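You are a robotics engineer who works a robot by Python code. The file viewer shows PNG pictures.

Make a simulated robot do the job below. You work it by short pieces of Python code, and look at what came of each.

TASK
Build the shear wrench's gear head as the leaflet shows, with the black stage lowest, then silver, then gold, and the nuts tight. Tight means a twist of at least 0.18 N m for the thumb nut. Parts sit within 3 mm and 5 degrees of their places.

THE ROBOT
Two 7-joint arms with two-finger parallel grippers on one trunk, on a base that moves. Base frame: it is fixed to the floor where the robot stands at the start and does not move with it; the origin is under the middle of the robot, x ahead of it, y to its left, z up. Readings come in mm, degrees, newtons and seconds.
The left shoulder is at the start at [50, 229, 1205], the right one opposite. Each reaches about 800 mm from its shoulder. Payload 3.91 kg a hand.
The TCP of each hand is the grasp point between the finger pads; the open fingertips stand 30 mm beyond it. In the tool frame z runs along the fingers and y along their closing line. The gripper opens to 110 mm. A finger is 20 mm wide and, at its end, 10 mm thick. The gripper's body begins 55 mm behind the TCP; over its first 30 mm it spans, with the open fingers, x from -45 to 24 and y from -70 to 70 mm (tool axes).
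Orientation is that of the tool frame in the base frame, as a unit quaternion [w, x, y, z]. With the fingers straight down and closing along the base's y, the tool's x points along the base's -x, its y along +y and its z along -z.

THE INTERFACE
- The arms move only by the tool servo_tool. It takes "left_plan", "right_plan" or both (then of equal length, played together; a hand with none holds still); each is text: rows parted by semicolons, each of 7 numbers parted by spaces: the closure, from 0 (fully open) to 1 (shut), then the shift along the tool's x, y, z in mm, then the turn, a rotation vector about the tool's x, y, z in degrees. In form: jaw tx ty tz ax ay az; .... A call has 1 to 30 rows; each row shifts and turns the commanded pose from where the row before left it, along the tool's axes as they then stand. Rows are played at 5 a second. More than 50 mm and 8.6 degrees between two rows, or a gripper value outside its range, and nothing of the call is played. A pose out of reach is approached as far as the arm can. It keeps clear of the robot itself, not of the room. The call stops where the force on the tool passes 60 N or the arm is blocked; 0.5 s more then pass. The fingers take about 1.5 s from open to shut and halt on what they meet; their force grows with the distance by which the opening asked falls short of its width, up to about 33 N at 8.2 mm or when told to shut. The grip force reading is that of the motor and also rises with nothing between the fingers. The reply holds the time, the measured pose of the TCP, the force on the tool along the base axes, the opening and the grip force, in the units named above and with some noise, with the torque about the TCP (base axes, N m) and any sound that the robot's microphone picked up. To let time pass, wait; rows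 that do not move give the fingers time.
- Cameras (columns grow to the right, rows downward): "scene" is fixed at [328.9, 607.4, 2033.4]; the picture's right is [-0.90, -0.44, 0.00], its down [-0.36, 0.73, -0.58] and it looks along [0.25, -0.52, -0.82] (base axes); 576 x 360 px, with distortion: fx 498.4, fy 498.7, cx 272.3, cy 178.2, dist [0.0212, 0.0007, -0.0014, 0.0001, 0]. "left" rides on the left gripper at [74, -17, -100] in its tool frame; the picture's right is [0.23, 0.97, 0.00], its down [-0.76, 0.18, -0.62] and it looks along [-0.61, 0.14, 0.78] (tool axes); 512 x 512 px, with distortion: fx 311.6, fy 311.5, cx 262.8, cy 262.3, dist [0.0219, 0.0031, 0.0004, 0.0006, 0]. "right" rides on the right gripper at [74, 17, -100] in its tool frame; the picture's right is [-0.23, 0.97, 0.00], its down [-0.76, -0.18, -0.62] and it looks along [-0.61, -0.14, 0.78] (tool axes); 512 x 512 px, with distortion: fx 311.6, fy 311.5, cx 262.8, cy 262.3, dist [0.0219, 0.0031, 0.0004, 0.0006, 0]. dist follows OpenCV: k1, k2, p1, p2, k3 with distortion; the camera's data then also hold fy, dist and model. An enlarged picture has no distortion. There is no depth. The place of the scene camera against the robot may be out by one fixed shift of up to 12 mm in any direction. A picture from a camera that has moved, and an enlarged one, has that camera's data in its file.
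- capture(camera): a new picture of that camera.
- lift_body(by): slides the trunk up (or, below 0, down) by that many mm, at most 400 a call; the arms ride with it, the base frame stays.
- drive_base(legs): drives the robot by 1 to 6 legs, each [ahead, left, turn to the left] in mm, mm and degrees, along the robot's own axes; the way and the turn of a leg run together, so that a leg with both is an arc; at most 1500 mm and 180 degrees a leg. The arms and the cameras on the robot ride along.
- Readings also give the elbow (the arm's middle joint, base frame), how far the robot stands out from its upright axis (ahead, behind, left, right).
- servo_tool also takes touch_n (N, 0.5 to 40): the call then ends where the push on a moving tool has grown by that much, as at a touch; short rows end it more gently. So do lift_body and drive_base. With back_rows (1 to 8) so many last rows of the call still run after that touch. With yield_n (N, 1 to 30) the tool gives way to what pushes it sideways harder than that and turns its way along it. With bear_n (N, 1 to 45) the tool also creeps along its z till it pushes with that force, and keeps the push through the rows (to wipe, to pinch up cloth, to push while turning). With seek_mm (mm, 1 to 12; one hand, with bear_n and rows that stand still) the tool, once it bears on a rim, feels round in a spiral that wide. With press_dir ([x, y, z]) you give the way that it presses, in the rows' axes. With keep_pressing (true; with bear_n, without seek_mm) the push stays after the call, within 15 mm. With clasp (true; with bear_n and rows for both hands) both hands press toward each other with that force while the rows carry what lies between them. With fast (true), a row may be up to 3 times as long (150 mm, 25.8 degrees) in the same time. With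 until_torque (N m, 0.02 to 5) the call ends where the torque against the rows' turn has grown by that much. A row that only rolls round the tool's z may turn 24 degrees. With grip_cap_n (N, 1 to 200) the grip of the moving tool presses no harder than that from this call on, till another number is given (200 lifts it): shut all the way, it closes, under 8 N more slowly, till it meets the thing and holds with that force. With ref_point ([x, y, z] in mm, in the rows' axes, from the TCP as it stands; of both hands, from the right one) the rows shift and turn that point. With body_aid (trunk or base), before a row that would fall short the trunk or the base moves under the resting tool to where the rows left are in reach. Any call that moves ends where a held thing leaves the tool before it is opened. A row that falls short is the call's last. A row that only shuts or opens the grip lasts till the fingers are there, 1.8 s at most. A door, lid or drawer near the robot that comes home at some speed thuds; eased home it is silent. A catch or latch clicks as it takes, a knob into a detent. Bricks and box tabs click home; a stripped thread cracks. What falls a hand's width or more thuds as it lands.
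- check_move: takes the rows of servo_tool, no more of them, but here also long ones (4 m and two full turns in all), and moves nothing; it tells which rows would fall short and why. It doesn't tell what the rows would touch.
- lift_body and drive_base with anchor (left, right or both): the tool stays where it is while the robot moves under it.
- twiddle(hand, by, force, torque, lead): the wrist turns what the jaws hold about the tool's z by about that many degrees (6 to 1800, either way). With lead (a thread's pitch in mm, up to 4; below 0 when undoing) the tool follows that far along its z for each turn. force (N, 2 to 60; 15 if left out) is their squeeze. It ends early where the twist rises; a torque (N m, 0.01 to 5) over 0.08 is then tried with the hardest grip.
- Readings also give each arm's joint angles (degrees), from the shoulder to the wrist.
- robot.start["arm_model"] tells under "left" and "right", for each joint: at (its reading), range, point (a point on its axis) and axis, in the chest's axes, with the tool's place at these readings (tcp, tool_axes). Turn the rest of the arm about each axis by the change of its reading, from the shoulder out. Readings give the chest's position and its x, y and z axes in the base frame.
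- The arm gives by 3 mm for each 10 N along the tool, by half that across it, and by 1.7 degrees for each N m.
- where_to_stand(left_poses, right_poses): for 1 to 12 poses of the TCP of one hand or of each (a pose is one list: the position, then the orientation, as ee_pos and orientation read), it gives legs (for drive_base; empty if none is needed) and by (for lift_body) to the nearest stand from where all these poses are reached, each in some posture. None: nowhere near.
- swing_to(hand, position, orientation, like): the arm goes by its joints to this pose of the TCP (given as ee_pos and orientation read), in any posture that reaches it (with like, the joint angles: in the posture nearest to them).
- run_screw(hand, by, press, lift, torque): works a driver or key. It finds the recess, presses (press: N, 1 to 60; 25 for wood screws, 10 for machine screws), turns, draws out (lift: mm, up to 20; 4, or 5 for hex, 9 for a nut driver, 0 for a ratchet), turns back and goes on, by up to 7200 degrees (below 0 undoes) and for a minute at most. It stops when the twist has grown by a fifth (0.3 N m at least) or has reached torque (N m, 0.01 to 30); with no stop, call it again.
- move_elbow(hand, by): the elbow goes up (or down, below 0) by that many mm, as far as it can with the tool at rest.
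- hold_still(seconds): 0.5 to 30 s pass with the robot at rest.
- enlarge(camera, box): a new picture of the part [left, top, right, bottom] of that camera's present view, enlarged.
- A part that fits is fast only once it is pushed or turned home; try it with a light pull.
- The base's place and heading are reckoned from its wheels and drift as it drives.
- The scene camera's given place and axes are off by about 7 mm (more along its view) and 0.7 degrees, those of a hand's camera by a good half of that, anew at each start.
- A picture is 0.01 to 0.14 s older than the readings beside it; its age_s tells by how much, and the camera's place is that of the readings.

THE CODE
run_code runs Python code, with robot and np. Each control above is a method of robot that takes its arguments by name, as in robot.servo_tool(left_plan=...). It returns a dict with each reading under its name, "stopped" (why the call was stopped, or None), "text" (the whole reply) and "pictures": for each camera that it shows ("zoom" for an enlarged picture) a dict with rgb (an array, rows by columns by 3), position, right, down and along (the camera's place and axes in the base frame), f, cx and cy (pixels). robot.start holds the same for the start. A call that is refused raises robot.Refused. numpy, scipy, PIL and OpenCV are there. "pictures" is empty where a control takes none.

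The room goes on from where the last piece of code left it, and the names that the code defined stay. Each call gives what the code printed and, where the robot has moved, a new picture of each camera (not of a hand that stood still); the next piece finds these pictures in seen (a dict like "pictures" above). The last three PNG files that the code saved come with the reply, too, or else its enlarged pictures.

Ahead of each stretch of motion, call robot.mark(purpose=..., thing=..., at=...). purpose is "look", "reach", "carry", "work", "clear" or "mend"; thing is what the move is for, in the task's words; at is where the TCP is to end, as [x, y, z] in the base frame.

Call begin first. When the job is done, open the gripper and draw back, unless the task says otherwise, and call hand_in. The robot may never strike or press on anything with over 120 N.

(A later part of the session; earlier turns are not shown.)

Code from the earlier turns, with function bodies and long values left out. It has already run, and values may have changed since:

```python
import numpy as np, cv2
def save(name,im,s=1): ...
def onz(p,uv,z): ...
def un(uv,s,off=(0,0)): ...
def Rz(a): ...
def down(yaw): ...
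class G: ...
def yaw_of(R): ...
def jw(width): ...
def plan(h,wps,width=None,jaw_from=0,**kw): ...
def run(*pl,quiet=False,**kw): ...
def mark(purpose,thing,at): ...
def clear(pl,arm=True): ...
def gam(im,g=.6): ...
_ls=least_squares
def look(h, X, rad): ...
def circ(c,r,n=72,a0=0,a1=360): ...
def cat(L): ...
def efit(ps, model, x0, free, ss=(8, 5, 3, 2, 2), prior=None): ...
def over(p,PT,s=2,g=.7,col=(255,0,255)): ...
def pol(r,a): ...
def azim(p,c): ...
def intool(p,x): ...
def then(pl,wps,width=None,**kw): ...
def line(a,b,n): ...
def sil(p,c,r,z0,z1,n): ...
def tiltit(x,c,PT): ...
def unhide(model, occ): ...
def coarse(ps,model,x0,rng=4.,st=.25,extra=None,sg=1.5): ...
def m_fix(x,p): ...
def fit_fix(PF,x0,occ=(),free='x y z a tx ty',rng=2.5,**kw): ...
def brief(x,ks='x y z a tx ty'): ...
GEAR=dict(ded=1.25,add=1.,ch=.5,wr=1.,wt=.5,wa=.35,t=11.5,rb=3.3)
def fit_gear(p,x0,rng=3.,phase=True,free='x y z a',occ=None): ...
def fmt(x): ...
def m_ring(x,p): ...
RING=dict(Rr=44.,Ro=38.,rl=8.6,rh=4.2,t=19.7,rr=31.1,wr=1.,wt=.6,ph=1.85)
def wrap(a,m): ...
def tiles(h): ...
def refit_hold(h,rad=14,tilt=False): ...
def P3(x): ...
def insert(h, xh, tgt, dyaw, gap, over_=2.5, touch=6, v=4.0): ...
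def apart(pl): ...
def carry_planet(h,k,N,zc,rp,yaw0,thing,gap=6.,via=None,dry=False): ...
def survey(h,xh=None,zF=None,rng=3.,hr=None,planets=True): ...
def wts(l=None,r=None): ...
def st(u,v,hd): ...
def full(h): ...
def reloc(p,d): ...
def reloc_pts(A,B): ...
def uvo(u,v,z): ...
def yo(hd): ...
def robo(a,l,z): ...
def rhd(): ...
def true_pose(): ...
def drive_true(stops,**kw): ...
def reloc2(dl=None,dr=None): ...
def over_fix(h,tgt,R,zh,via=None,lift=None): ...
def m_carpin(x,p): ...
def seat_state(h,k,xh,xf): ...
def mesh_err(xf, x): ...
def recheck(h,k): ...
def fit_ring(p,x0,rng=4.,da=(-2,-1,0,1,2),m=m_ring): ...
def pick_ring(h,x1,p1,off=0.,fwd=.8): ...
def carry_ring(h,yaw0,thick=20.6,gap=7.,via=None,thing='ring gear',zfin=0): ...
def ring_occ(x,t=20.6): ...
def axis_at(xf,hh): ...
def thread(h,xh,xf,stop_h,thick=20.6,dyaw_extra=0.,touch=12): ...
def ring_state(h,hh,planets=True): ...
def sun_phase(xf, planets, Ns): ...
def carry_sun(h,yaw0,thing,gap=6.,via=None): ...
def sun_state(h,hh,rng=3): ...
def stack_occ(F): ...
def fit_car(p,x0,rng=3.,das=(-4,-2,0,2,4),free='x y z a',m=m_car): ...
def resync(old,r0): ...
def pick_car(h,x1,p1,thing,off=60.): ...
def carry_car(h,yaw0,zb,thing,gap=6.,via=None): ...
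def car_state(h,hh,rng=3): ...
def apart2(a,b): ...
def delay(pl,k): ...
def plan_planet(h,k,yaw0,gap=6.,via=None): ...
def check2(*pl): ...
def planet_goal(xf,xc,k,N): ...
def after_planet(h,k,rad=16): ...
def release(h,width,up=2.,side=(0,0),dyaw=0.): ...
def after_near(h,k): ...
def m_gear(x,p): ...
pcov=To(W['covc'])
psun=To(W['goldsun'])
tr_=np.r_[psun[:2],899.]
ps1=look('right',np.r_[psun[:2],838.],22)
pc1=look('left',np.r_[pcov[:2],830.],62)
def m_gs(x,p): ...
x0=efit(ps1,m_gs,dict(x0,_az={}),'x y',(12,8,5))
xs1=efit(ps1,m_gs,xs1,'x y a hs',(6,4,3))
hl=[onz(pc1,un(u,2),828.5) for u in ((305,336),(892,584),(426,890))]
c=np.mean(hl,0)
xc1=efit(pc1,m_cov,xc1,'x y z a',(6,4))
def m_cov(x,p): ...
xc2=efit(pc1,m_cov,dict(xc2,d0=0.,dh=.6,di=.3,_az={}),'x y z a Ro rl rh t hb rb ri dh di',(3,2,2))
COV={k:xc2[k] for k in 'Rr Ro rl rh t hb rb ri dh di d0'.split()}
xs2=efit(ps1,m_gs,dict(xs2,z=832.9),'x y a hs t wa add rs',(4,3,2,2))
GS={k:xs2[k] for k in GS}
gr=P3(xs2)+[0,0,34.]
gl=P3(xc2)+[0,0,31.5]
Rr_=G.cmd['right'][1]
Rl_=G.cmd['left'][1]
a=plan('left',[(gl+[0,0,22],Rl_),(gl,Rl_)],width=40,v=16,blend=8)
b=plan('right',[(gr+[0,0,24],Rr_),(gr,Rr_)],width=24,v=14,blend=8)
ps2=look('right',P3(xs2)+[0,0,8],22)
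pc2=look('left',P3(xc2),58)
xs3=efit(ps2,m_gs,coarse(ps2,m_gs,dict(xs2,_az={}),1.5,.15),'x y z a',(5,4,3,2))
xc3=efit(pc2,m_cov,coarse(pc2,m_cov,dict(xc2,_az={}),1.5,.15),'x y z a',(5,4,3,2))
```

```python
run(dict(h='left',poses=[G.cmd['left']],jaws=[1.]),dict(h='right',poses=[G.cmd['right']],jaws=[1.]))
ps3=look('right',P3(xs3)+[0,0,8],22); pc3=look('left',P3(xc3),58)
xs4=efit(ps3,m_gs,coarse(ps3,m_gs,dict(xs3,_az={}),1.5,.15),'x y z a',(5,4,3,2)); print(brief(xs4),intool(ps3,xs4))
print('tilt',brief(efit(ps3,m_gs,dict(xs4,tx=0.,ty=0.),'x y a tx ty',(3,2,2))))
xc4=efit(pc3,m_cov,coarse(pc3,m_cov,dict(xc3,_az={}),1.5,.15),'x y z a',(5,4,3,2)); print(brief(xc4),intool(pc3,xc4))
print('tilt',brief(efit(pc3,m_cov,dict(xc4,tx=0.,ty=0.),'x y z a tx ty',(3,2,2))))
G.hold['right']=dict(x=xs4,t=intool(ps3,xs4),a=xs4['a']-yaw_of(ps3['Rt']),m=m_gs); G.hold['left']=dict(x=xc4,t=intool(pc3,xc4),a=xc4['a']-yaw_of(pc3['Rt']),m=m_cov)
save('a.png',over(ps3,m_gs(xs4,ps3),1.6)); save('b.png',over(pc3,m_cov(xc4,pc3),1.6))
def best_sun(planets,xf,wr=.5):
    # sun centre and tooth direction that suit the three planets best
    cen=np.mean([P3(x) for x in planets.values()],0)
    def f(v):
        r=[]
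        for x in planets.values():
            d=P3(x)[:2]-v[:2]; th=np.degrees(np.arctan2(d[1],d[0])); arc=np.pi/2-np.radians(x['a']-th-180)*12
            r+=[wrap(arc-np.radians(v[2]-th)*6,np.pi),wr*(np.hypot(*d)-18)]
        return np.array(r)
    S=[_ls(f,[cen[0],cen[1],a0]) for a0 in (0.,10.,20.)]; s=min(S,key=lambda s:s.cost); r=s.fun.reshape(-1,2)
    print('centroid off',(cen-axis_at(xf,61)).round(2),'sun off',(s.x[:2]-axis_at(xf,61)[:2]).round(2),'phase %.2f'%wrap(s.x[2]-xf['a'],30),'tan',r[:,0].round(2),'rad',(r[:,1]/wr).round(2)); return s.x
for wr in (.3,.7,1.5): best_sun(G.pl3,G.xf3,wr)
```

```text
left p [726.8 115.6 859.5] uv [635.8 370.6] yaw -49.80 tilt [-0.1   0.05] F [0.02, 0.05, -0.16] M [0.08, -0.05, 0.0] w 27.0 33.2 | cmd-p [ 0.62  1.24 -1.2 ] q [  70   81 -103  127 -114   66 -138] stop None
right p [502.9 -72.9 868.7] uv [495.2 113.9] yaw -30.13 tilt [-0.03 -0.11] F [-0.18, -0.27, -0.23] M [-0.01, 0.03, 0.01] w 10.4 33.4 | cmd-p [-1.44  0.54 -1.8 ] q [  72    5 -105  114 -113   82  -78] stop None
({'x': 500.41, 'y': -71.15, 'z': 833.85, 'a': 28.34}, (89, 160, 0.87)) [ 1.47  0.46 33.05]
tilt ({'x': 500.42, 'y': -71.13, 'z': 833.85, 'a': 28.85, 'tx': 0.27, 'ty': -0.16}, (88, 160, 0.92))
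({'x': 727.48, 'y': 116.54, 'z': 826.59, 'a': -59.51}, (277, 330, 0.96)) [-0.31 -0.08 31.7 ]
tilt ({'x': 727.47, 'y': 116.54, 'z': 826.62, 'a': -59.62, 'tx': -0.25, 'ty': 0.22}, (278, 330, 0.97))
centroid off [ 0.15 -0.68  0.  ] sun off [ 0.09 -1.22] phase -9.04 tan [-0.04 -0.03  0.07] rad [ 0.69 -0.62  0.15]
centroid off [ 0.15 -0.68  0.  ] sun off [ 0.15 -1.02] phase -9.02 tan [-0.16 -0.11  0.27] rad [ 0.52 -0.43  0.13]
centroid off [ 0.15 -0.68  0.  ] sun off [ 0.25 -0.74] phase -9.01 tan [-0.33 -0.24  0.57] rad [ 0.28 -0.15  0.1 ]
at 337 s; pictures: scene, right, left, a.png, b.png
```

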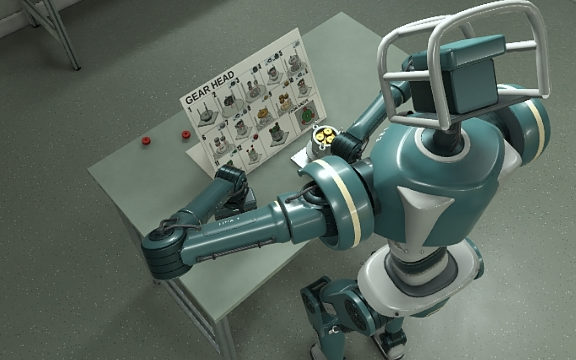

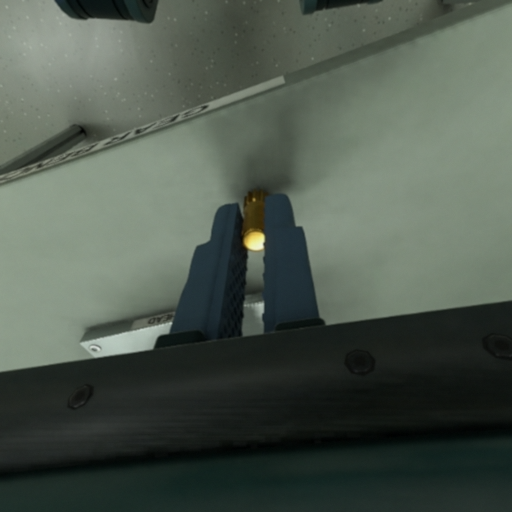

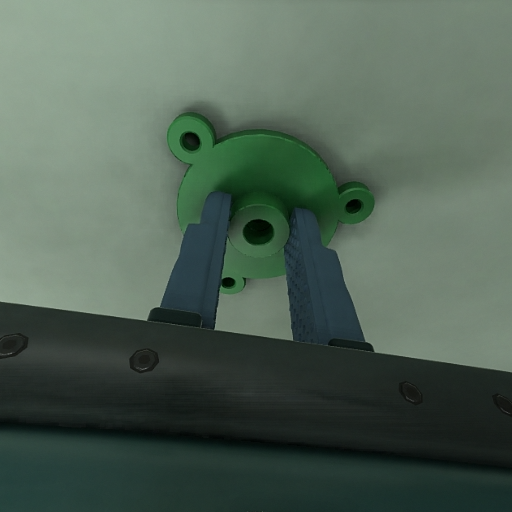

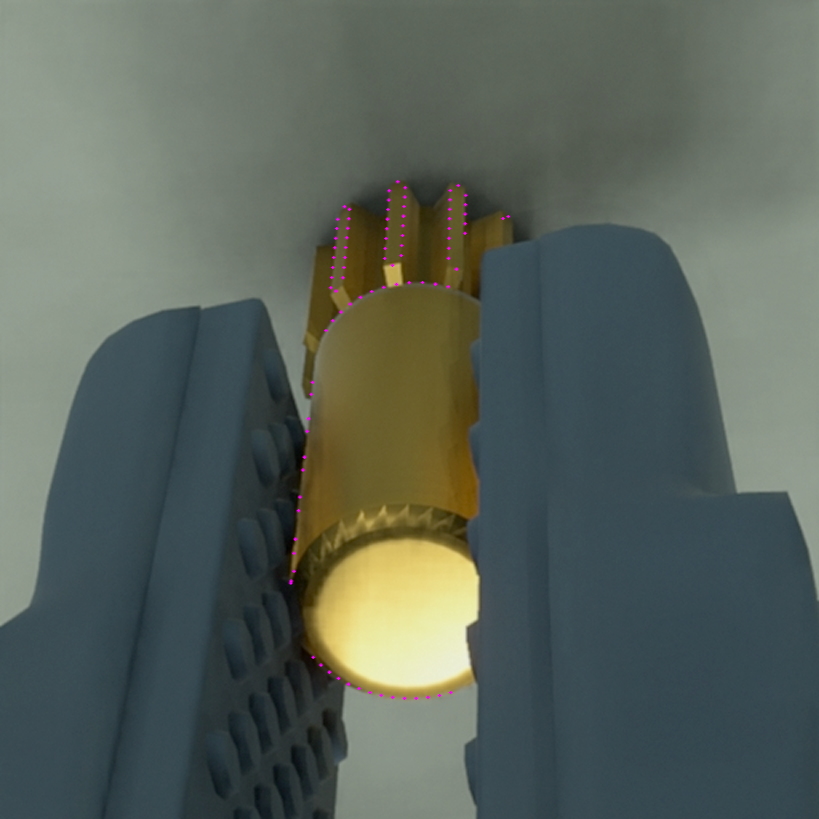

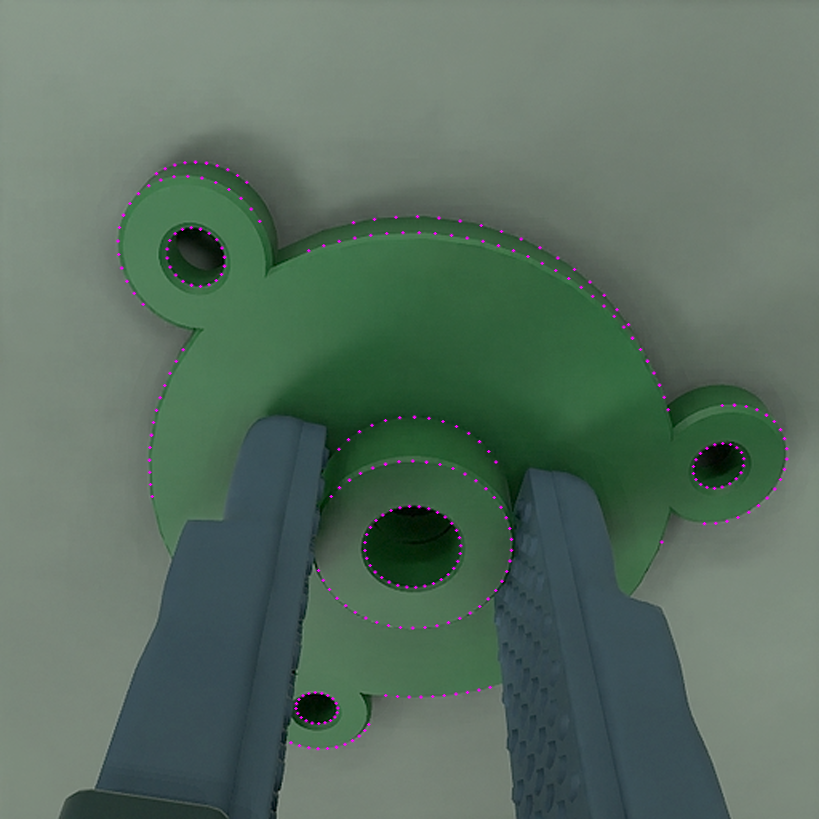

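```python
F=G.Fh['right']; Ra=Rz(F['a']); PB=[]
bl=[P3(F)+Ra@np.array([-57,sv*67,-39.27]) for sv in (1,-1)]
PB=[look('right',b_,12) for b_ in bl]
def m_b2(x,p):
    c=P3(x); Ra=Rz(x['a']); k=[id(q) for q in PB].index(id(p)); return circ(c+Ra@np.array([-57,(1,-1)[k]*66.97,-39.27]),3.78,36)
xb=coarse(PB,m_b2,{k:F[k] for k in 'xyza'},3,.25,sg=2.5); xb=efit(PB,m_b2,xb,'x y z a',(14,10,7,5,3,2)); print(brief(xb),'table',xb['z']-39.27-10.23)
save('a.png',np.hstack([over(p,m_b2(xb,p),1) for p in PB]))
for z in (831.5,832.5,833.5):
    y=efit([ps2],m_gs,dict(xs3,z=z,_az={}),'x y a hs t wa add rs',(5,4,3,2,2)); print(z,fmt(y),intool(ps2,y))
```

```text
({'x': 581.1, 'y': -185.93, 'z': 871.88, 'a': -24.51}, (23, 72, 0.7)) table 822.3765723020924
831.5 {'N': 12, 'add': 0.74, 'wa': 0.46, 't': 11.26, 'ch': 0.5, 'rs': 5.82, 'hs': 25.47, 'cs': 1.1, 'h0': 0.0, 'x': 500.31, 'y': -70.99, 'z': 831.5, 'a': 28.28, '_q': (137, 160, 0.8), '_k': 19} [ 1.64  0.55 35.4 ]
832.5 {'N': 12, 'add': 0.81, 'wa': 0.47, 't': 11.66, 'ch': 0.5, 'rs': 5.88, 'hs': 23.26, 'cs': 1.1, 'h0': 0.0, 'x': 500.88, 'y': -71.58, 'z': 832.5, 'a': 28.3, '_q': (152, 160, 0.89), '_k': 19} [ 0.86  0.33 34.4 ]
833.5 {'N': 12, 'add': 0.76, 'wa': 0.46, 't': 11.57, 'ch': 0.5, 'rs': 5.84, 'hs': 24.02, 'cs': 1.1, 'h0': 0.0, 'x': 500.49, 'y': -71.19, 'z': 833.5, 'a': 28.2, '_q': (158, 160, 0.96), '_k': 19} [ 1.39  0.47 33.4 ]
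at 337 s; pictures: a.png
```

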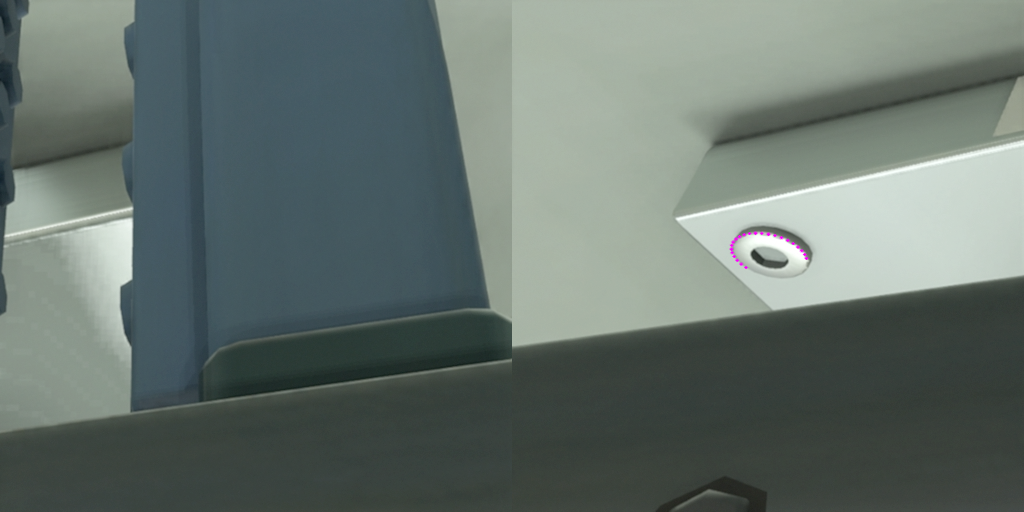

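```python
k=1.0145; H=G.hold['right']; camt=(ps3['position']-ps3['cmd'])@ps3['Rt']; H['t']=camt+k*(H['t']-camt); print(H['t'])
GS=dict(GS,rs=GS['rs']*k,add=(6+GS['add'])*k-6,t=GS['t']*k,hs=GS['hs']*k); H['x']=dict(H['x'],**GS); print(fmt(GS))
G.sunph=-9.0
carry_sun('right',-30,'gold sun',gap=5.)
```

```text
[ 0.48  0.18 34.9 ]
{'N': 12, 'add': 0.9, 'wa': 0.47, 't': 11.8, 'ch': 0.5, 'rs': 5.97, 'hs': 24.08, 'cs': 1.1, 'h0': 0.0}
right clear: hand-leaflet 151 arm-leaflet 214 hand-base 0 ik err 0.3 q [  84.   16.  -89.  103.  -96.   91. -100.]
hands apart 144
right 10 rows: every row is in reach
yaw -33.10525126569226
right p [ 584.5 -192.8  984.7] uv [614.7  31.6] yaw -32.99 tilt [-0.14 -0.08] F [0.3, 0.6, -0.9] M [-0.03, 0.02, -0.01] w 10.4 33.1 | cmd-p [ 0.32  0.1  -0.2 ] q [  84   16  -89  102  -96   91 -101] stop None
at 340 s; pictures: scene, right
```

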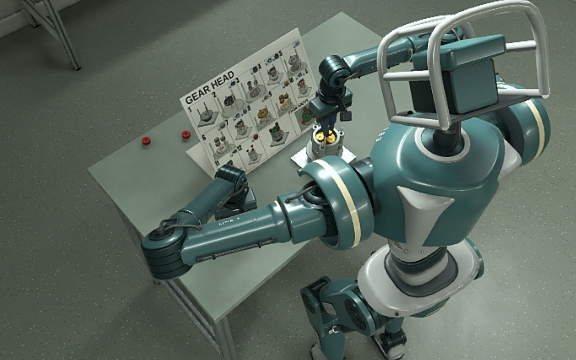

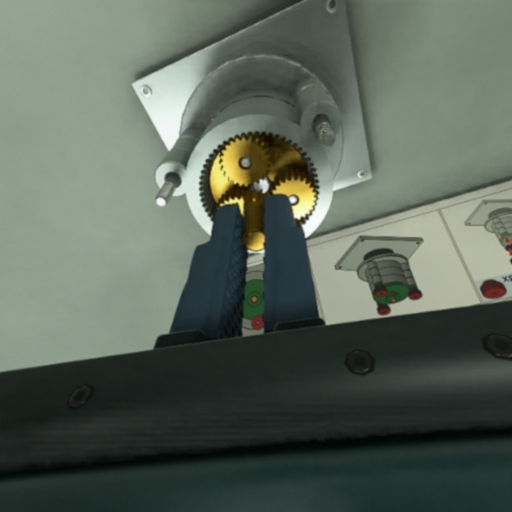

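```python
def gs_state(hh=None,rng=2.5):
    h='right'; H=G.hold[h]; p,R=G.cmd[h]; ph=look(h,p+R@H['t']+[0,0,5],18); t=p+ph['Rt']@H['t']
    x=dict(H['x'],x=t[0],y=t[1],z=t[2],a=H['a']+yaw_of(ph['Rt']),_az={})
    xh=efit(ph,m_gs,x,'x y a',(4,3,2,2)); print('held',brief(xh),'moved',(intool(ph,xh)-H['t']).round(2),round(xh['a']-x['a'],2))
    F=dict(G.Fh[h]); F['z']=G.F['z'] if hh is None else xh['z']-hh
    occ=[(xh['x'],xh['y'],7.3,xh['z']-12,xh['z']+24)]
    xf,mm=fit_fix(tiles(h),F,occ+stack_occ(F),rng=rng,z0=62.); print('base',brief(xf),'sun off',(P3(xh)-axis_at(xf,xh['z']-xf['z'])).round(2),'top %.2f phase %.2f'%(xh['z']-xf['z'],wrap(xh['a']-xf['a'],30)))
    pr=look(h,P3(xf)+[0,0,61.5],56); t=axis_at(xf,61.5); rods=[(*(P3(xf)+pol(44,xf['a']+120*k))[:2],3.6,xf['z']+61.5,xf['z']+85) for k in range(3)]
    mr=unhide(m_ring,occ+rods); xr=efit(pr,mr,dict(RING,x=t[0],y=t[1],z=t[2],a=xf['a'],low=0),'x y z a',(3,2,2)); print('ring',brief(xr),(P3(xr)-t).round(2))
    pc=look(h,P3(xf)+[0,0,61],34); PT=[]; pls={}
    for k in range(3):
        o=G.pl3[k]; t=axis_at(xf,61)+Rz(xf['a']-G.xf3['a'])@(P3(o)-axis_at(G.xf3,61))
        try:
            x=fit_gear(pc,dict(GEAR,N=24,x=t[0],y=t[1],z=t[2],a=o['a']+xf['a']-G.xf3['a']),1.,False,'x y a',occ=occ+rods)
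            print(' planet',k,'moved',(P3(x)-t).round(2),round(x['a']-(o['a']+xf['a']-G.xf3['a']),2),x['_q']); PT.append(x['_m'](x,pc)); pls[k]=x
        except Exception as e: print(' planet',k,'hidden',e)
    save('a.png',over(pc,cat(PT),1.8)); save('b.png',over(ph,m_gs(xh,ph),1.5))
    return xh,xf,xr,pls
xh,xf,xr,pls=gs_state()
for wr in (.7,1.5): s_=best_sun(pls,xf,wr)
```

```text
held ({'x': 584.39, 'y': -192.27, 'z': 949.6, 'a': 25.73}, (76, 160, 0.74)) moved [-0.05 -0.01 -0.  ] 0.26
base ({'x': 585.19, 'y': -191.87, 'z': 868.25, 'a': -25.56, 'tx': 0.18, 'ty': -0.1}, (113, 864, 0.79)) sun off [-0.65 -0.15  0.  ] top 81.35 phase -8.72
ring ({'x': 584.8, 'y': -192.07, 'z': 929.88, 'a': -25.71}, (234, 332, 0.98)) [-0.27 -0.01  0.12]
 planet 0 moved [0.08 0.05 0.  ] -0.12 (173, 255, 0.77)
 planet 1 moved [0.04 0.05 0.  ] -0.19 (245, 265, 0.81)
 planet 2 moved [-0.01  0.21  0.  ] 0.33 (53, 150, 0.85)
centroid off [ 0.18 -0.58  0.  ] sun off [ 0.13 -0.95] phase -9.23 tan [-0.19  0.33 -0.14] rad [ 0.59  0.07 -0.57]
centroid off [ 0.18 -0.58  0.  ] sun off [ 0.27 -0.62] phase -9.21 tan [-0.38  0.69 -0.31] rad [ 0.29  0.05 -0.24]
at 340 s; pictures: a.png, b.png
```

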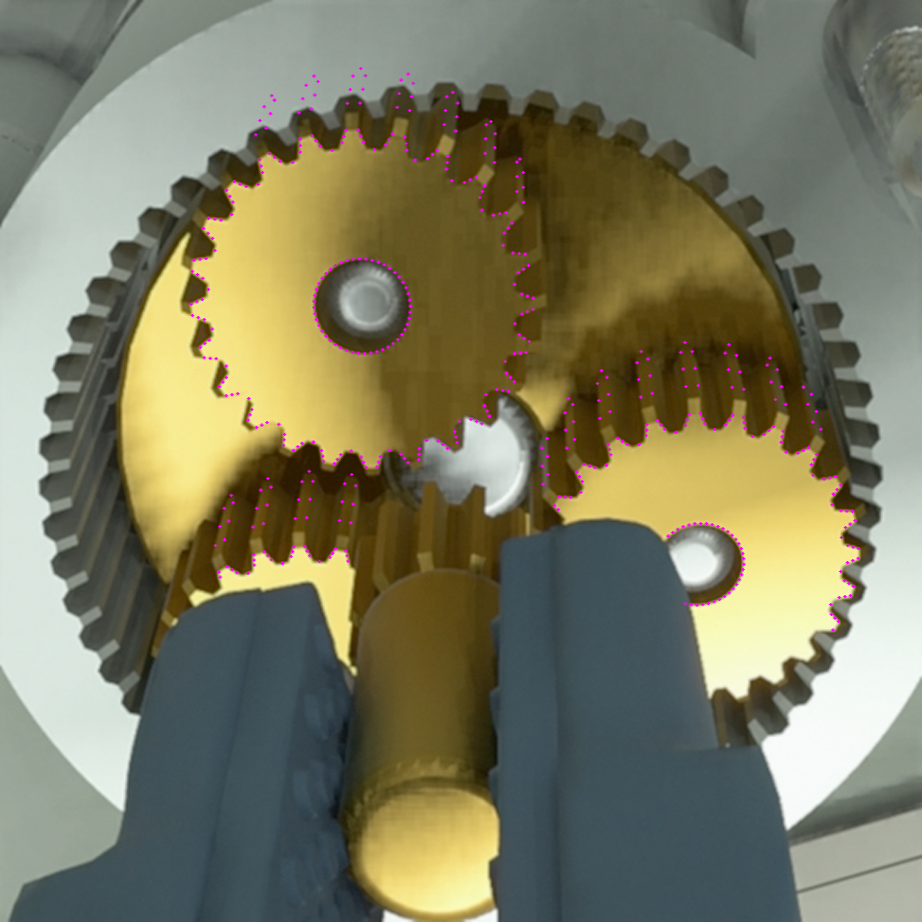

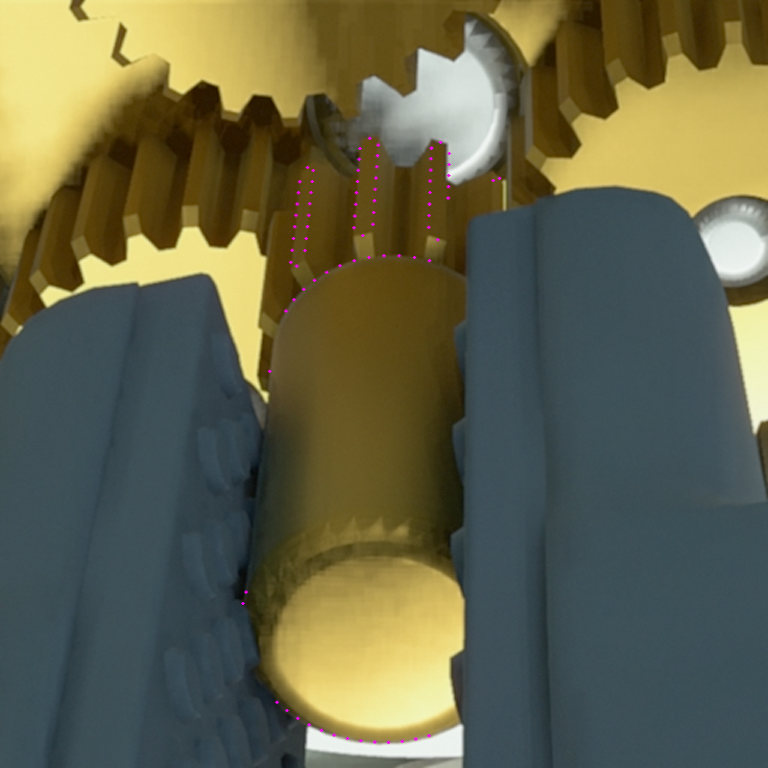

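```python
s_=best_sun(pls,xf,1.1); tgt=np.r_[s_[:2],xf['z']+60.8]; dy=wrap(s_[2]-xh['a'],30)
mark('carry','gold sun',G.cmd['right'][0]+tgt-P3(xh))
r=insert('right',xh,tgt,dy,7.,over_=3.,touch=7,v=3.)
G.Fh['right']=dict(xf); xh,xf,xr,pls2=gs_state(61.)
```

```text
centroid off [ 0.18 -0.58  0.  ] sun off [ 0.22 -0.75] phase -9.22 tan [-0.3   0.55 -0.24] rad [ 0.41  0.06 -0.37]
shift [  0.9   -0.54 -20.55] turn -0.50
right p [ 585.9 -194.1  966.8] uv [616.4  30.9] yaw -33.46 tilt [-0.11  0.03] F [0.3, -0.4, 0.8] M [0.0, 0.01, 0.01] w 10.4 33.9 | cmd-p [-0.19  0.86 -5.85] q [  82   15  -91  102  -98   89 -101] stop stopped in row 11 (right hand): the force on the tool changed by as much as was asked; the commanded pose now lies on the row's line, as far along as the tool got
held ({'x': 585.47, 'y': -193.77, 'z': 931.9, 'a': 25.39}, (65, 160, 0.54)) moved [-0.05 -0.06 -0.  ] 0.29
base ({'x': 584.29, 'y': -193.08, 'z': 869.72, 'a': -25.41, 'tx': 0.1, 'ty': -0.05}, (107, 864, 0.85)) sun off [ 1.24 -0.58  0.  ] top 62.18 phase -9.21
ring ({'x': 583.95, 'y': -193.22, 'z': 931.29, 'a': -25.56}, (237, 357, 0.94)) [-0.29 -0.02  0.08]
 planet 0 moved [0.18 0.11 0.  ] 0.21 (106, 240, 0.89)
 planet 1 moved [0.1  0.07 0.  ] -0.16 (242, 265, 0.86)
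 planet 2 moved [ 0.42 -0.01  0.  ] -0.0 (1, 171, 1.0)
at 342 s; pictures: scene, right, a.png, b.png
```

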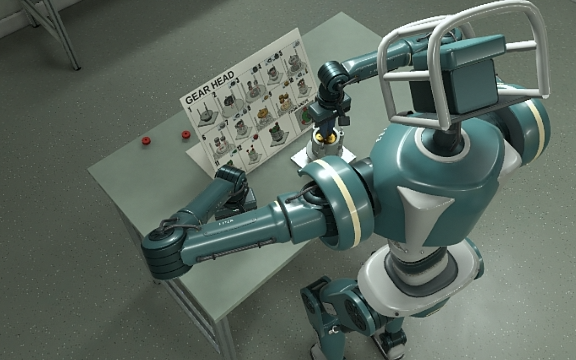

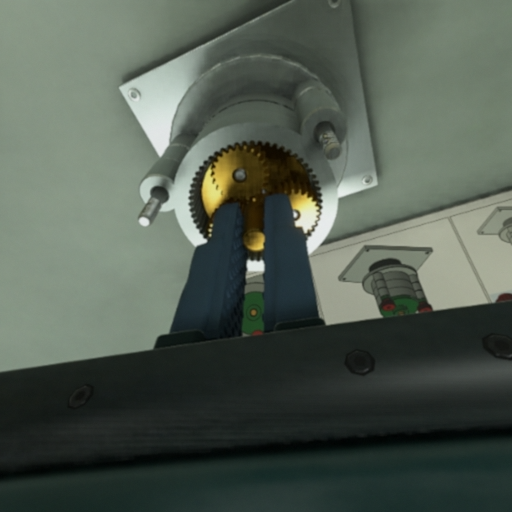

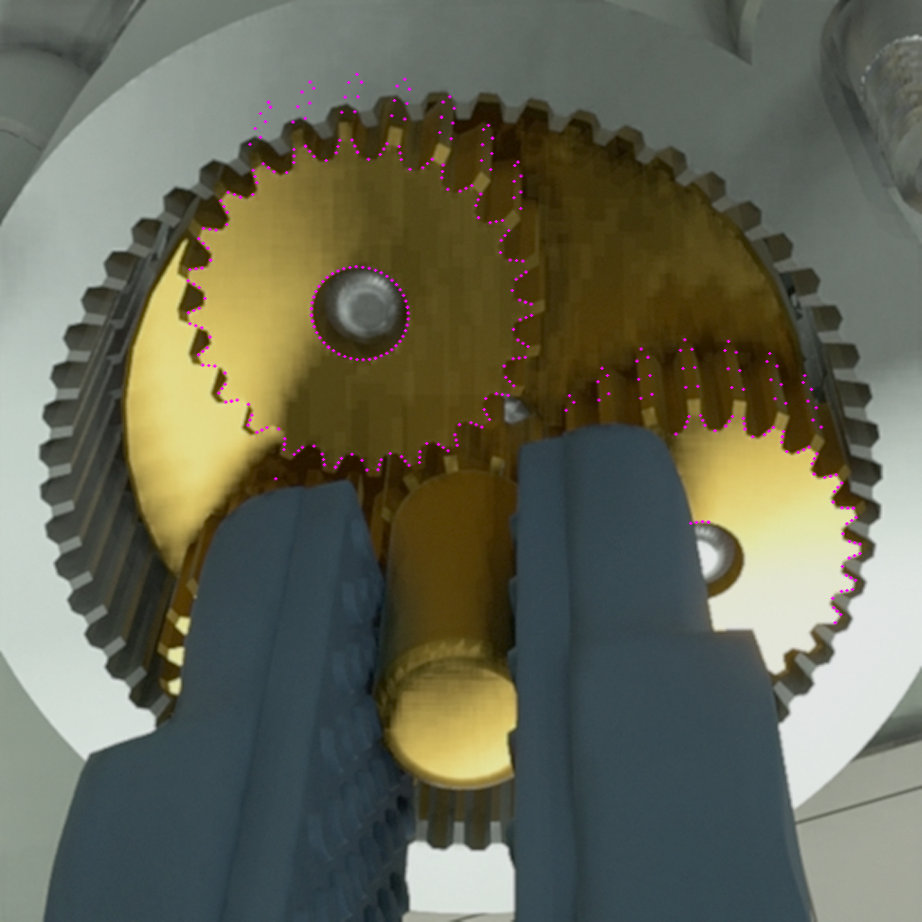

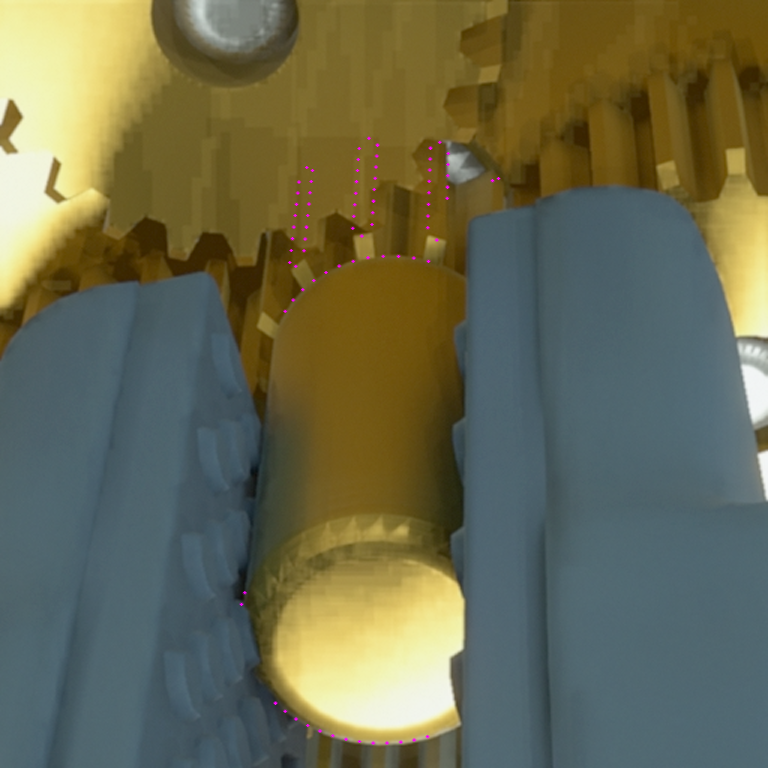

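```python
mark('clear','gold sun',G.cmd['right'][0]+[0,0,50])
run(dict(h='right',poses=[G.cmd['right']],jaws=[jw(34)]))
pc=look('right',P3(xf)+[0,0,66],20)
save('a.png',gam(pc['rgb'],.55),2)
xf,mm=fit_fix(tiles('right'),xf,[(xf['x'],xf['y'],7.3,xf['z']+49,xf['z']+86)]+stack_occ(xf),rng=1,z0=62.); print(brief(xf))
def m_gs2(x,p):
    c=P3(x); az=x.setdefault('_az',{}).setdefault(id(p),azim(p,c))
    return cat([circ(c+[0,0,x['hs']-x['cs']],x['rs'],36,az+75,az+285),circ(c+[0,0,x['h0']],x['rs'],20,az-70,az+70)]+sil(p,c,x['rs'],2,x['hs']-x['cs']-.5,16))
y=efit(pc,m_gs2,dict(xh,_az={}),'x y z',(8,6,4,3,2)); print(brief(y),P3(y)-axis_at(xf,0))
save('b.png',over(pc,m_gs2(y,pc),2))
```

```text
right p [ 585.8 -194.1  966.7] uv [616.3  30.9] yaw -33.46 tilt [-0.11  0.03] F [-0.02, -0.24, -0.01] M [0.02, -0.03, 0.04] w 33.5 0.0 | cmd-p [0.1 0.  0.1] q [  82   15  -91  102  -98   89 -101] stop None
({'x': 584.34, 'y': -193.09, 'z': 869.76, 'a': -25.41, 'tx': 0.11, 'ty': -0.05}, (133, 864, 0.89))
({'x': 585.54, 'y': -193.76, 'z': 931.89, 'a': 25.39}, (87, 88, 0.74)) [ 1.2  -0.68 62.14]
at 343 s; pictures: scene, right, a.png, b.png
```

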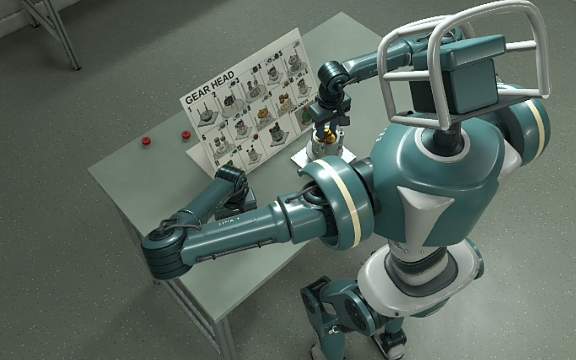

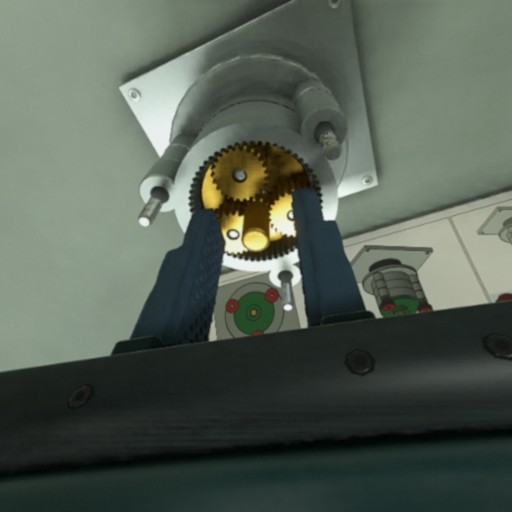

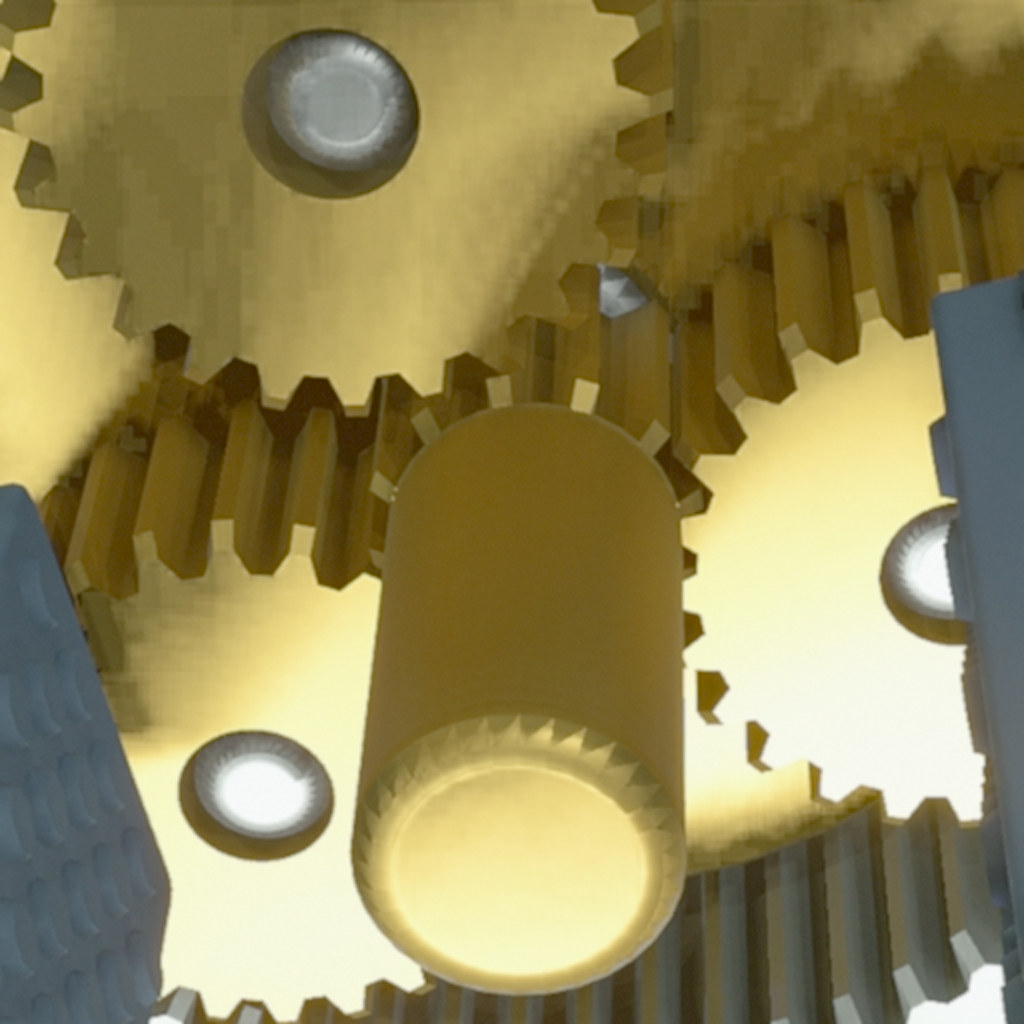

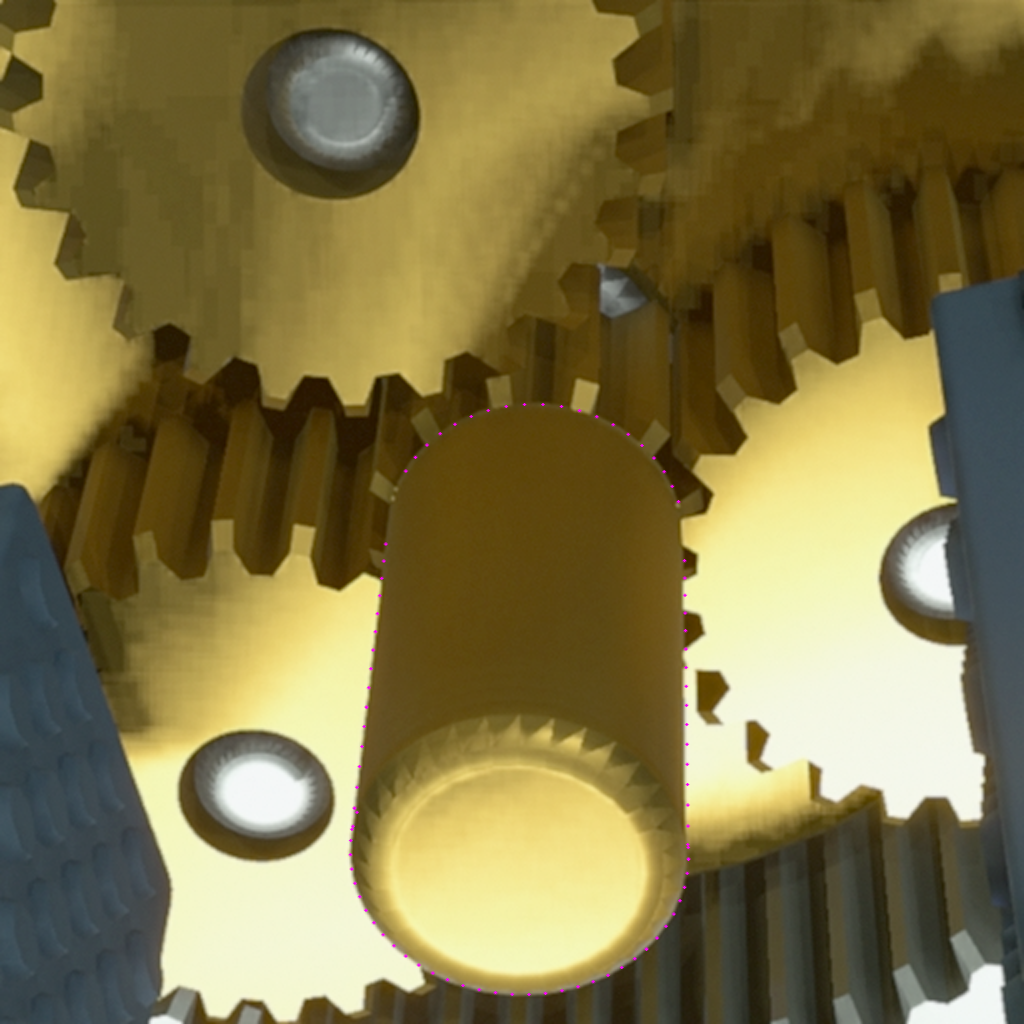

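```python
G.ysun=(dict(y),dict(xf),pc)
h='left'; F=G.Fh[h]; H=G.hold[h]; yw=-20+wrap(F['a']-H['a']+20,120); R=down(yw); print('yaw',yw)
tcp=np.array([F['x'],F['y'],870+85+7+7.4])-R@H['t']; p0,R0=G.cmd[h]; d=p0[:2]-tcp[:2]; n=np.linalg.norm(d)
a=then(plan(h,[(p0+[0,0,70],R0),(np.r_[tcp[:2]+d/n*130,tcp[2]+14],Rz(wrap(yaw_of(R0)-yw,360)*.3)@R),(tcp+[0,0,14],R)],blend=25,v=32),[(tcp,R)],v=8,ease=False)
pr,Rr_=G.cmd['right']; trv=robo(360,-230,1145)
b=then(plan('right',[(pr+[0,0,45],Rr_)],v=24,ease=False),[(np.r_[pr[:2]+(trv-pr)[:2]*.3,1060],Rr_),(trv,down(rhd()-15))],width=44,blend=30)
clear(a); clear(b); apart2(a,b); check2(a,b); print(len(a['poses']),len(b['poses']),trv)
```

```text
yaw -15.522777825224935
left clear: hand-leaflet 117 arm-leaflet 169 hand-base 15 ik err 0.2 q [ 87.  17. -89. 105. -93.  91. -68.]
right clear: hand-leaflet 149 arm-leaflet 215 hand-base 3 ik err 0.0 q [ 99.  58. -73. 121. -73. 108. -99.]
hands apart 98
17 rows: every row is in reach
17 11 [ 411.   -354.96 1145.  ]
at 343 s; pictures: scene
```

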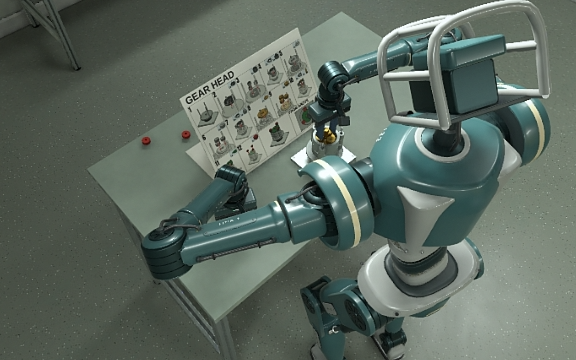

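```python
mark('carry','cover',tcp-[0,0,30.5]); run(a,b)
def cov_occ(x): return [(x['x'],x['y'],38.7,x['z']-7.4,x['z']+.7),(x['x'],x['y'],14,x['z'],x['z']+13)]+[(*(P3(x)+pol(44,x['a']+120*k))[:2],10.2,x['z']-7.4,x['z']+.7) for k in range(3)]
ph,xh=refit_hold('left',58,True)
F=dict(G.Fh['left'],z=869.5); T=tiles('left')
xf,mm=fit_fix(T,F,cov_occ(xh)+stack_occ(F),rng=3,z0=62.); print('base',brief(xf),'cover off',(P3(xh)-axis_at(xf,xh['z']-xf['z'])).round(2),'top %.2f turn %.2f'%(xh['z']-xf['z'],wrap(xh['a']-xf['a'],120)))
pr=look('left',P3(xf)+[0,0,75],62); t=axis_at(xf,61.5); rods=[(*(P3(xf)+pol(44,xf['a']+120*k))[:2],3.6,xf['z']+61.5,xf['z']+85) for k in range(3)]
mr=unhide(m_ring,cov_occ(xh)+rods); xr=efit(pr,mr,dict(RING,x=t[0],y=t[1],z=t[2],a=xf['a'],low=0),'x y z a',(3,2,2)); print('ring',brief(xr),(P3(xr)-t).round(2))
save('a.png',over(pr,cat([mr(xr,pr),m_cov(xh,pr),unhide(m_fix,cov_occ(xh)+stack_occ(F))(xf,pr)]),2))
```

```text
left p [ 583.2 -193.8 1001.6] uv [613.8  30.2] yaw -15.29 tilt [-0.1   0.13] F [-0.1, 0.3, -1.4] M [-0.01, -0.01, 0.0] w 27.0 32.9 | cmd-p [ 0.12  1.03 -0.5 ] q [ 86  17 -88 104 -94  91 -68] stop None
right p [ 410.2 -355.1 1144.7] uv [ 510.9 -182.7] yaw -55.54 tilt [ 0.3  -0.16] F [0.7, 0.3, 0.4] M [0.01, 0.03, -0.01] w 43.6 0.0 | cmd-p [0.8  0.14 0.3 ] q [ 97  58 -72 121 -74 108 -99] stop None
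held ({'x': 583.59, 'y': -192.85, 'z': 969.33, 'a': -24.95}, (278, 330, 0.9)) moved in hand [-0.05  0.01  0.07] -0.05
  tilt ({'x': 583.58, 'y': -192.85, 'z': 969.36, 'a': -24.99, 'tx': -0.11, 'ty': 0.06}, (279, 330, 0.9))
base ({'x': 584.51, 'y': -192.82, 'z': 868.3, 'a': -25.22, 'tx': 0.13, 'ty': 0.17}, (65, 432, 0.88)) cover off [-1.22  0.19  0.  ] top 101.03 turn 0.28
ring ({'x': 584.16, 'y': -192.44, 'z': 930.26, 'a': -25.28}, (68, 70, 0.94)) [-0.54  0.52  0.46]
at 347 s; pictures: scene, right, left, a.png
```

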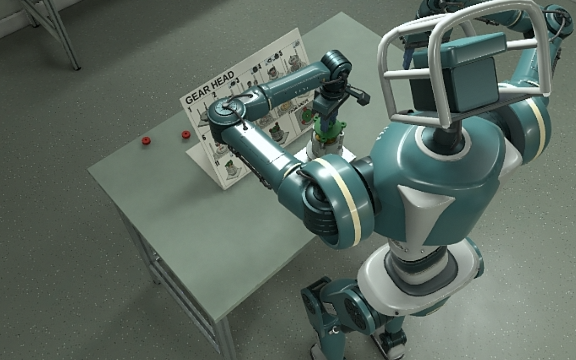

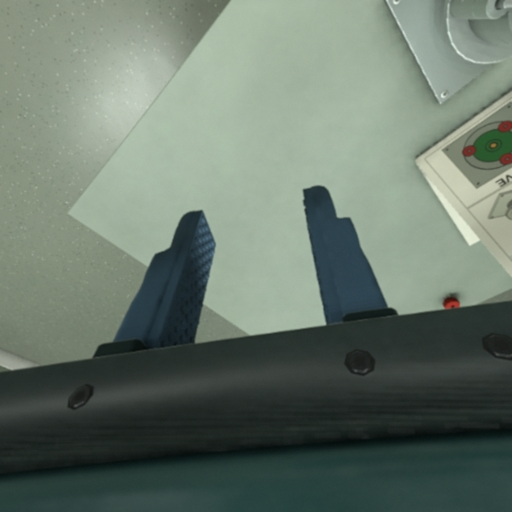

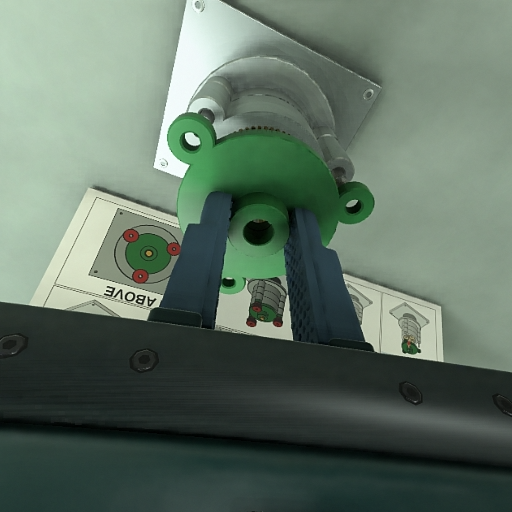

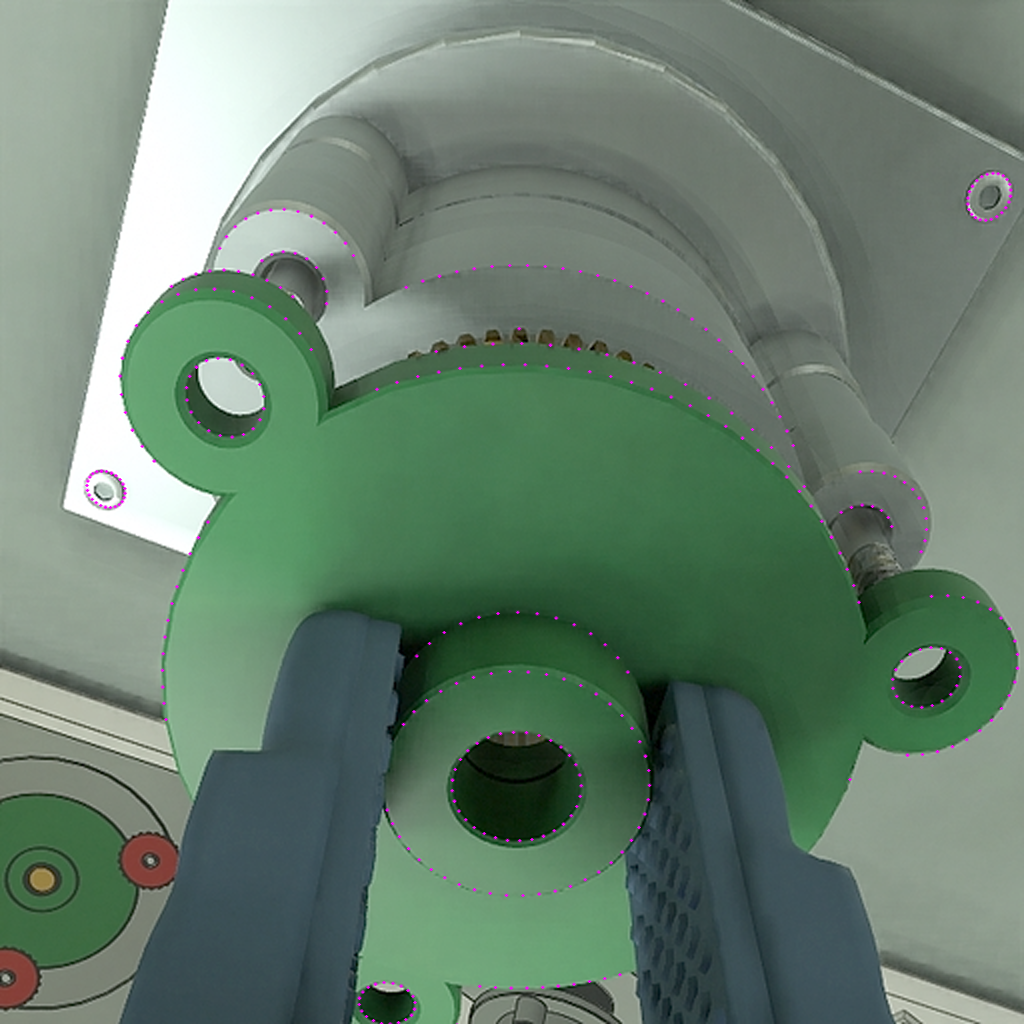

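```python
xf2=efit(T,mm,dict(xf,tx=-.1,ty=.08),'x y z a',(3,2,2)); print(brief(xf2),axis_at(xf2,85),P3(xr))
ax=.5*axis_at(xf2,85)+.5*(P3(xr)+[.2,.07,23.5]); xf3=dict(xf2,x=ax[0],y=ax[1],z=ax[2]-85,tx=0.,ty=0.,a=-25.24); print(brief(xf3))
r=thread('left',xh,xf3,61.5+6,thick=7.4,touch=10)
ph,xh=refit_hold('left',58,True)
F=dict(xf3); T=tiles('left')
xf,mm=fit_fix(T,F,cov_occ(xh)+stack_occ(F),rng=2,z0=62.); print('base',brief(xf),'cover off',(P3(xh)-axis_at(xf,xh['z']-xf['z'])).round(2),'top %.2f turn %.2f'%(xh['z']-xf['z'],wrap(xh['a']-xf['a'],120)))
save('a.png',gam(ph['rgb'],.8),2)
```

```text
({'x': 584.57, 'y': -192.54, 'z': 868.29, 'a': -25.2, 'tx': -0.1, 'ty': 0.08}, (65, 432, 0.83)) [ 584.69 -192.39  953.29] [ 584.16 -192.44  930.26]
({'x': 584.52, 'y': -192.38, 'z': 868.52, 'a': -25.24, 'tx': 0.0, 'ty': 0.0}, (65, 432, 0.83))
shift [0.93 0.47 0.  ] turn -0.29 gap 8.4
left p [ 584.6 -192.8  975.9] uv [614.8  31.7] yaw -15.87 tilt [0.02 0.11] F [-0.24, -0.38, -1.02] M [0.01, -0.04, 0.03] w 27.0 32.4 | cmd-p [-0.35  0.5  -0.7 ] q [ 83  17 -91 104 -97  89 -69] stop None
held ({'x': 584.49, 'y': -192.39, 'z': 943.41, 'a': -25.46}, (271, 330, 0.82)) moved in hand [-0.06  0.01  0.08] -0.04
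  tilt ({'x': 584.47, 'y': -192.4, 'z': 943.48, 'a': -25.53, 'tx': -0.2, 'ty': 0.0}, (273, 330, 0.81))
base ({'x': 584.38, 'y': -192.4, 'z': 869.36, 'a': -25.2, 'tx': -0.12, 'ty': 0.11}, (139, 864, 0.92)) cover off [-0.03 -0.15  0.  ] top 74.05 turn -0.26
at 349 s; pictures: scene, left, a.png
```

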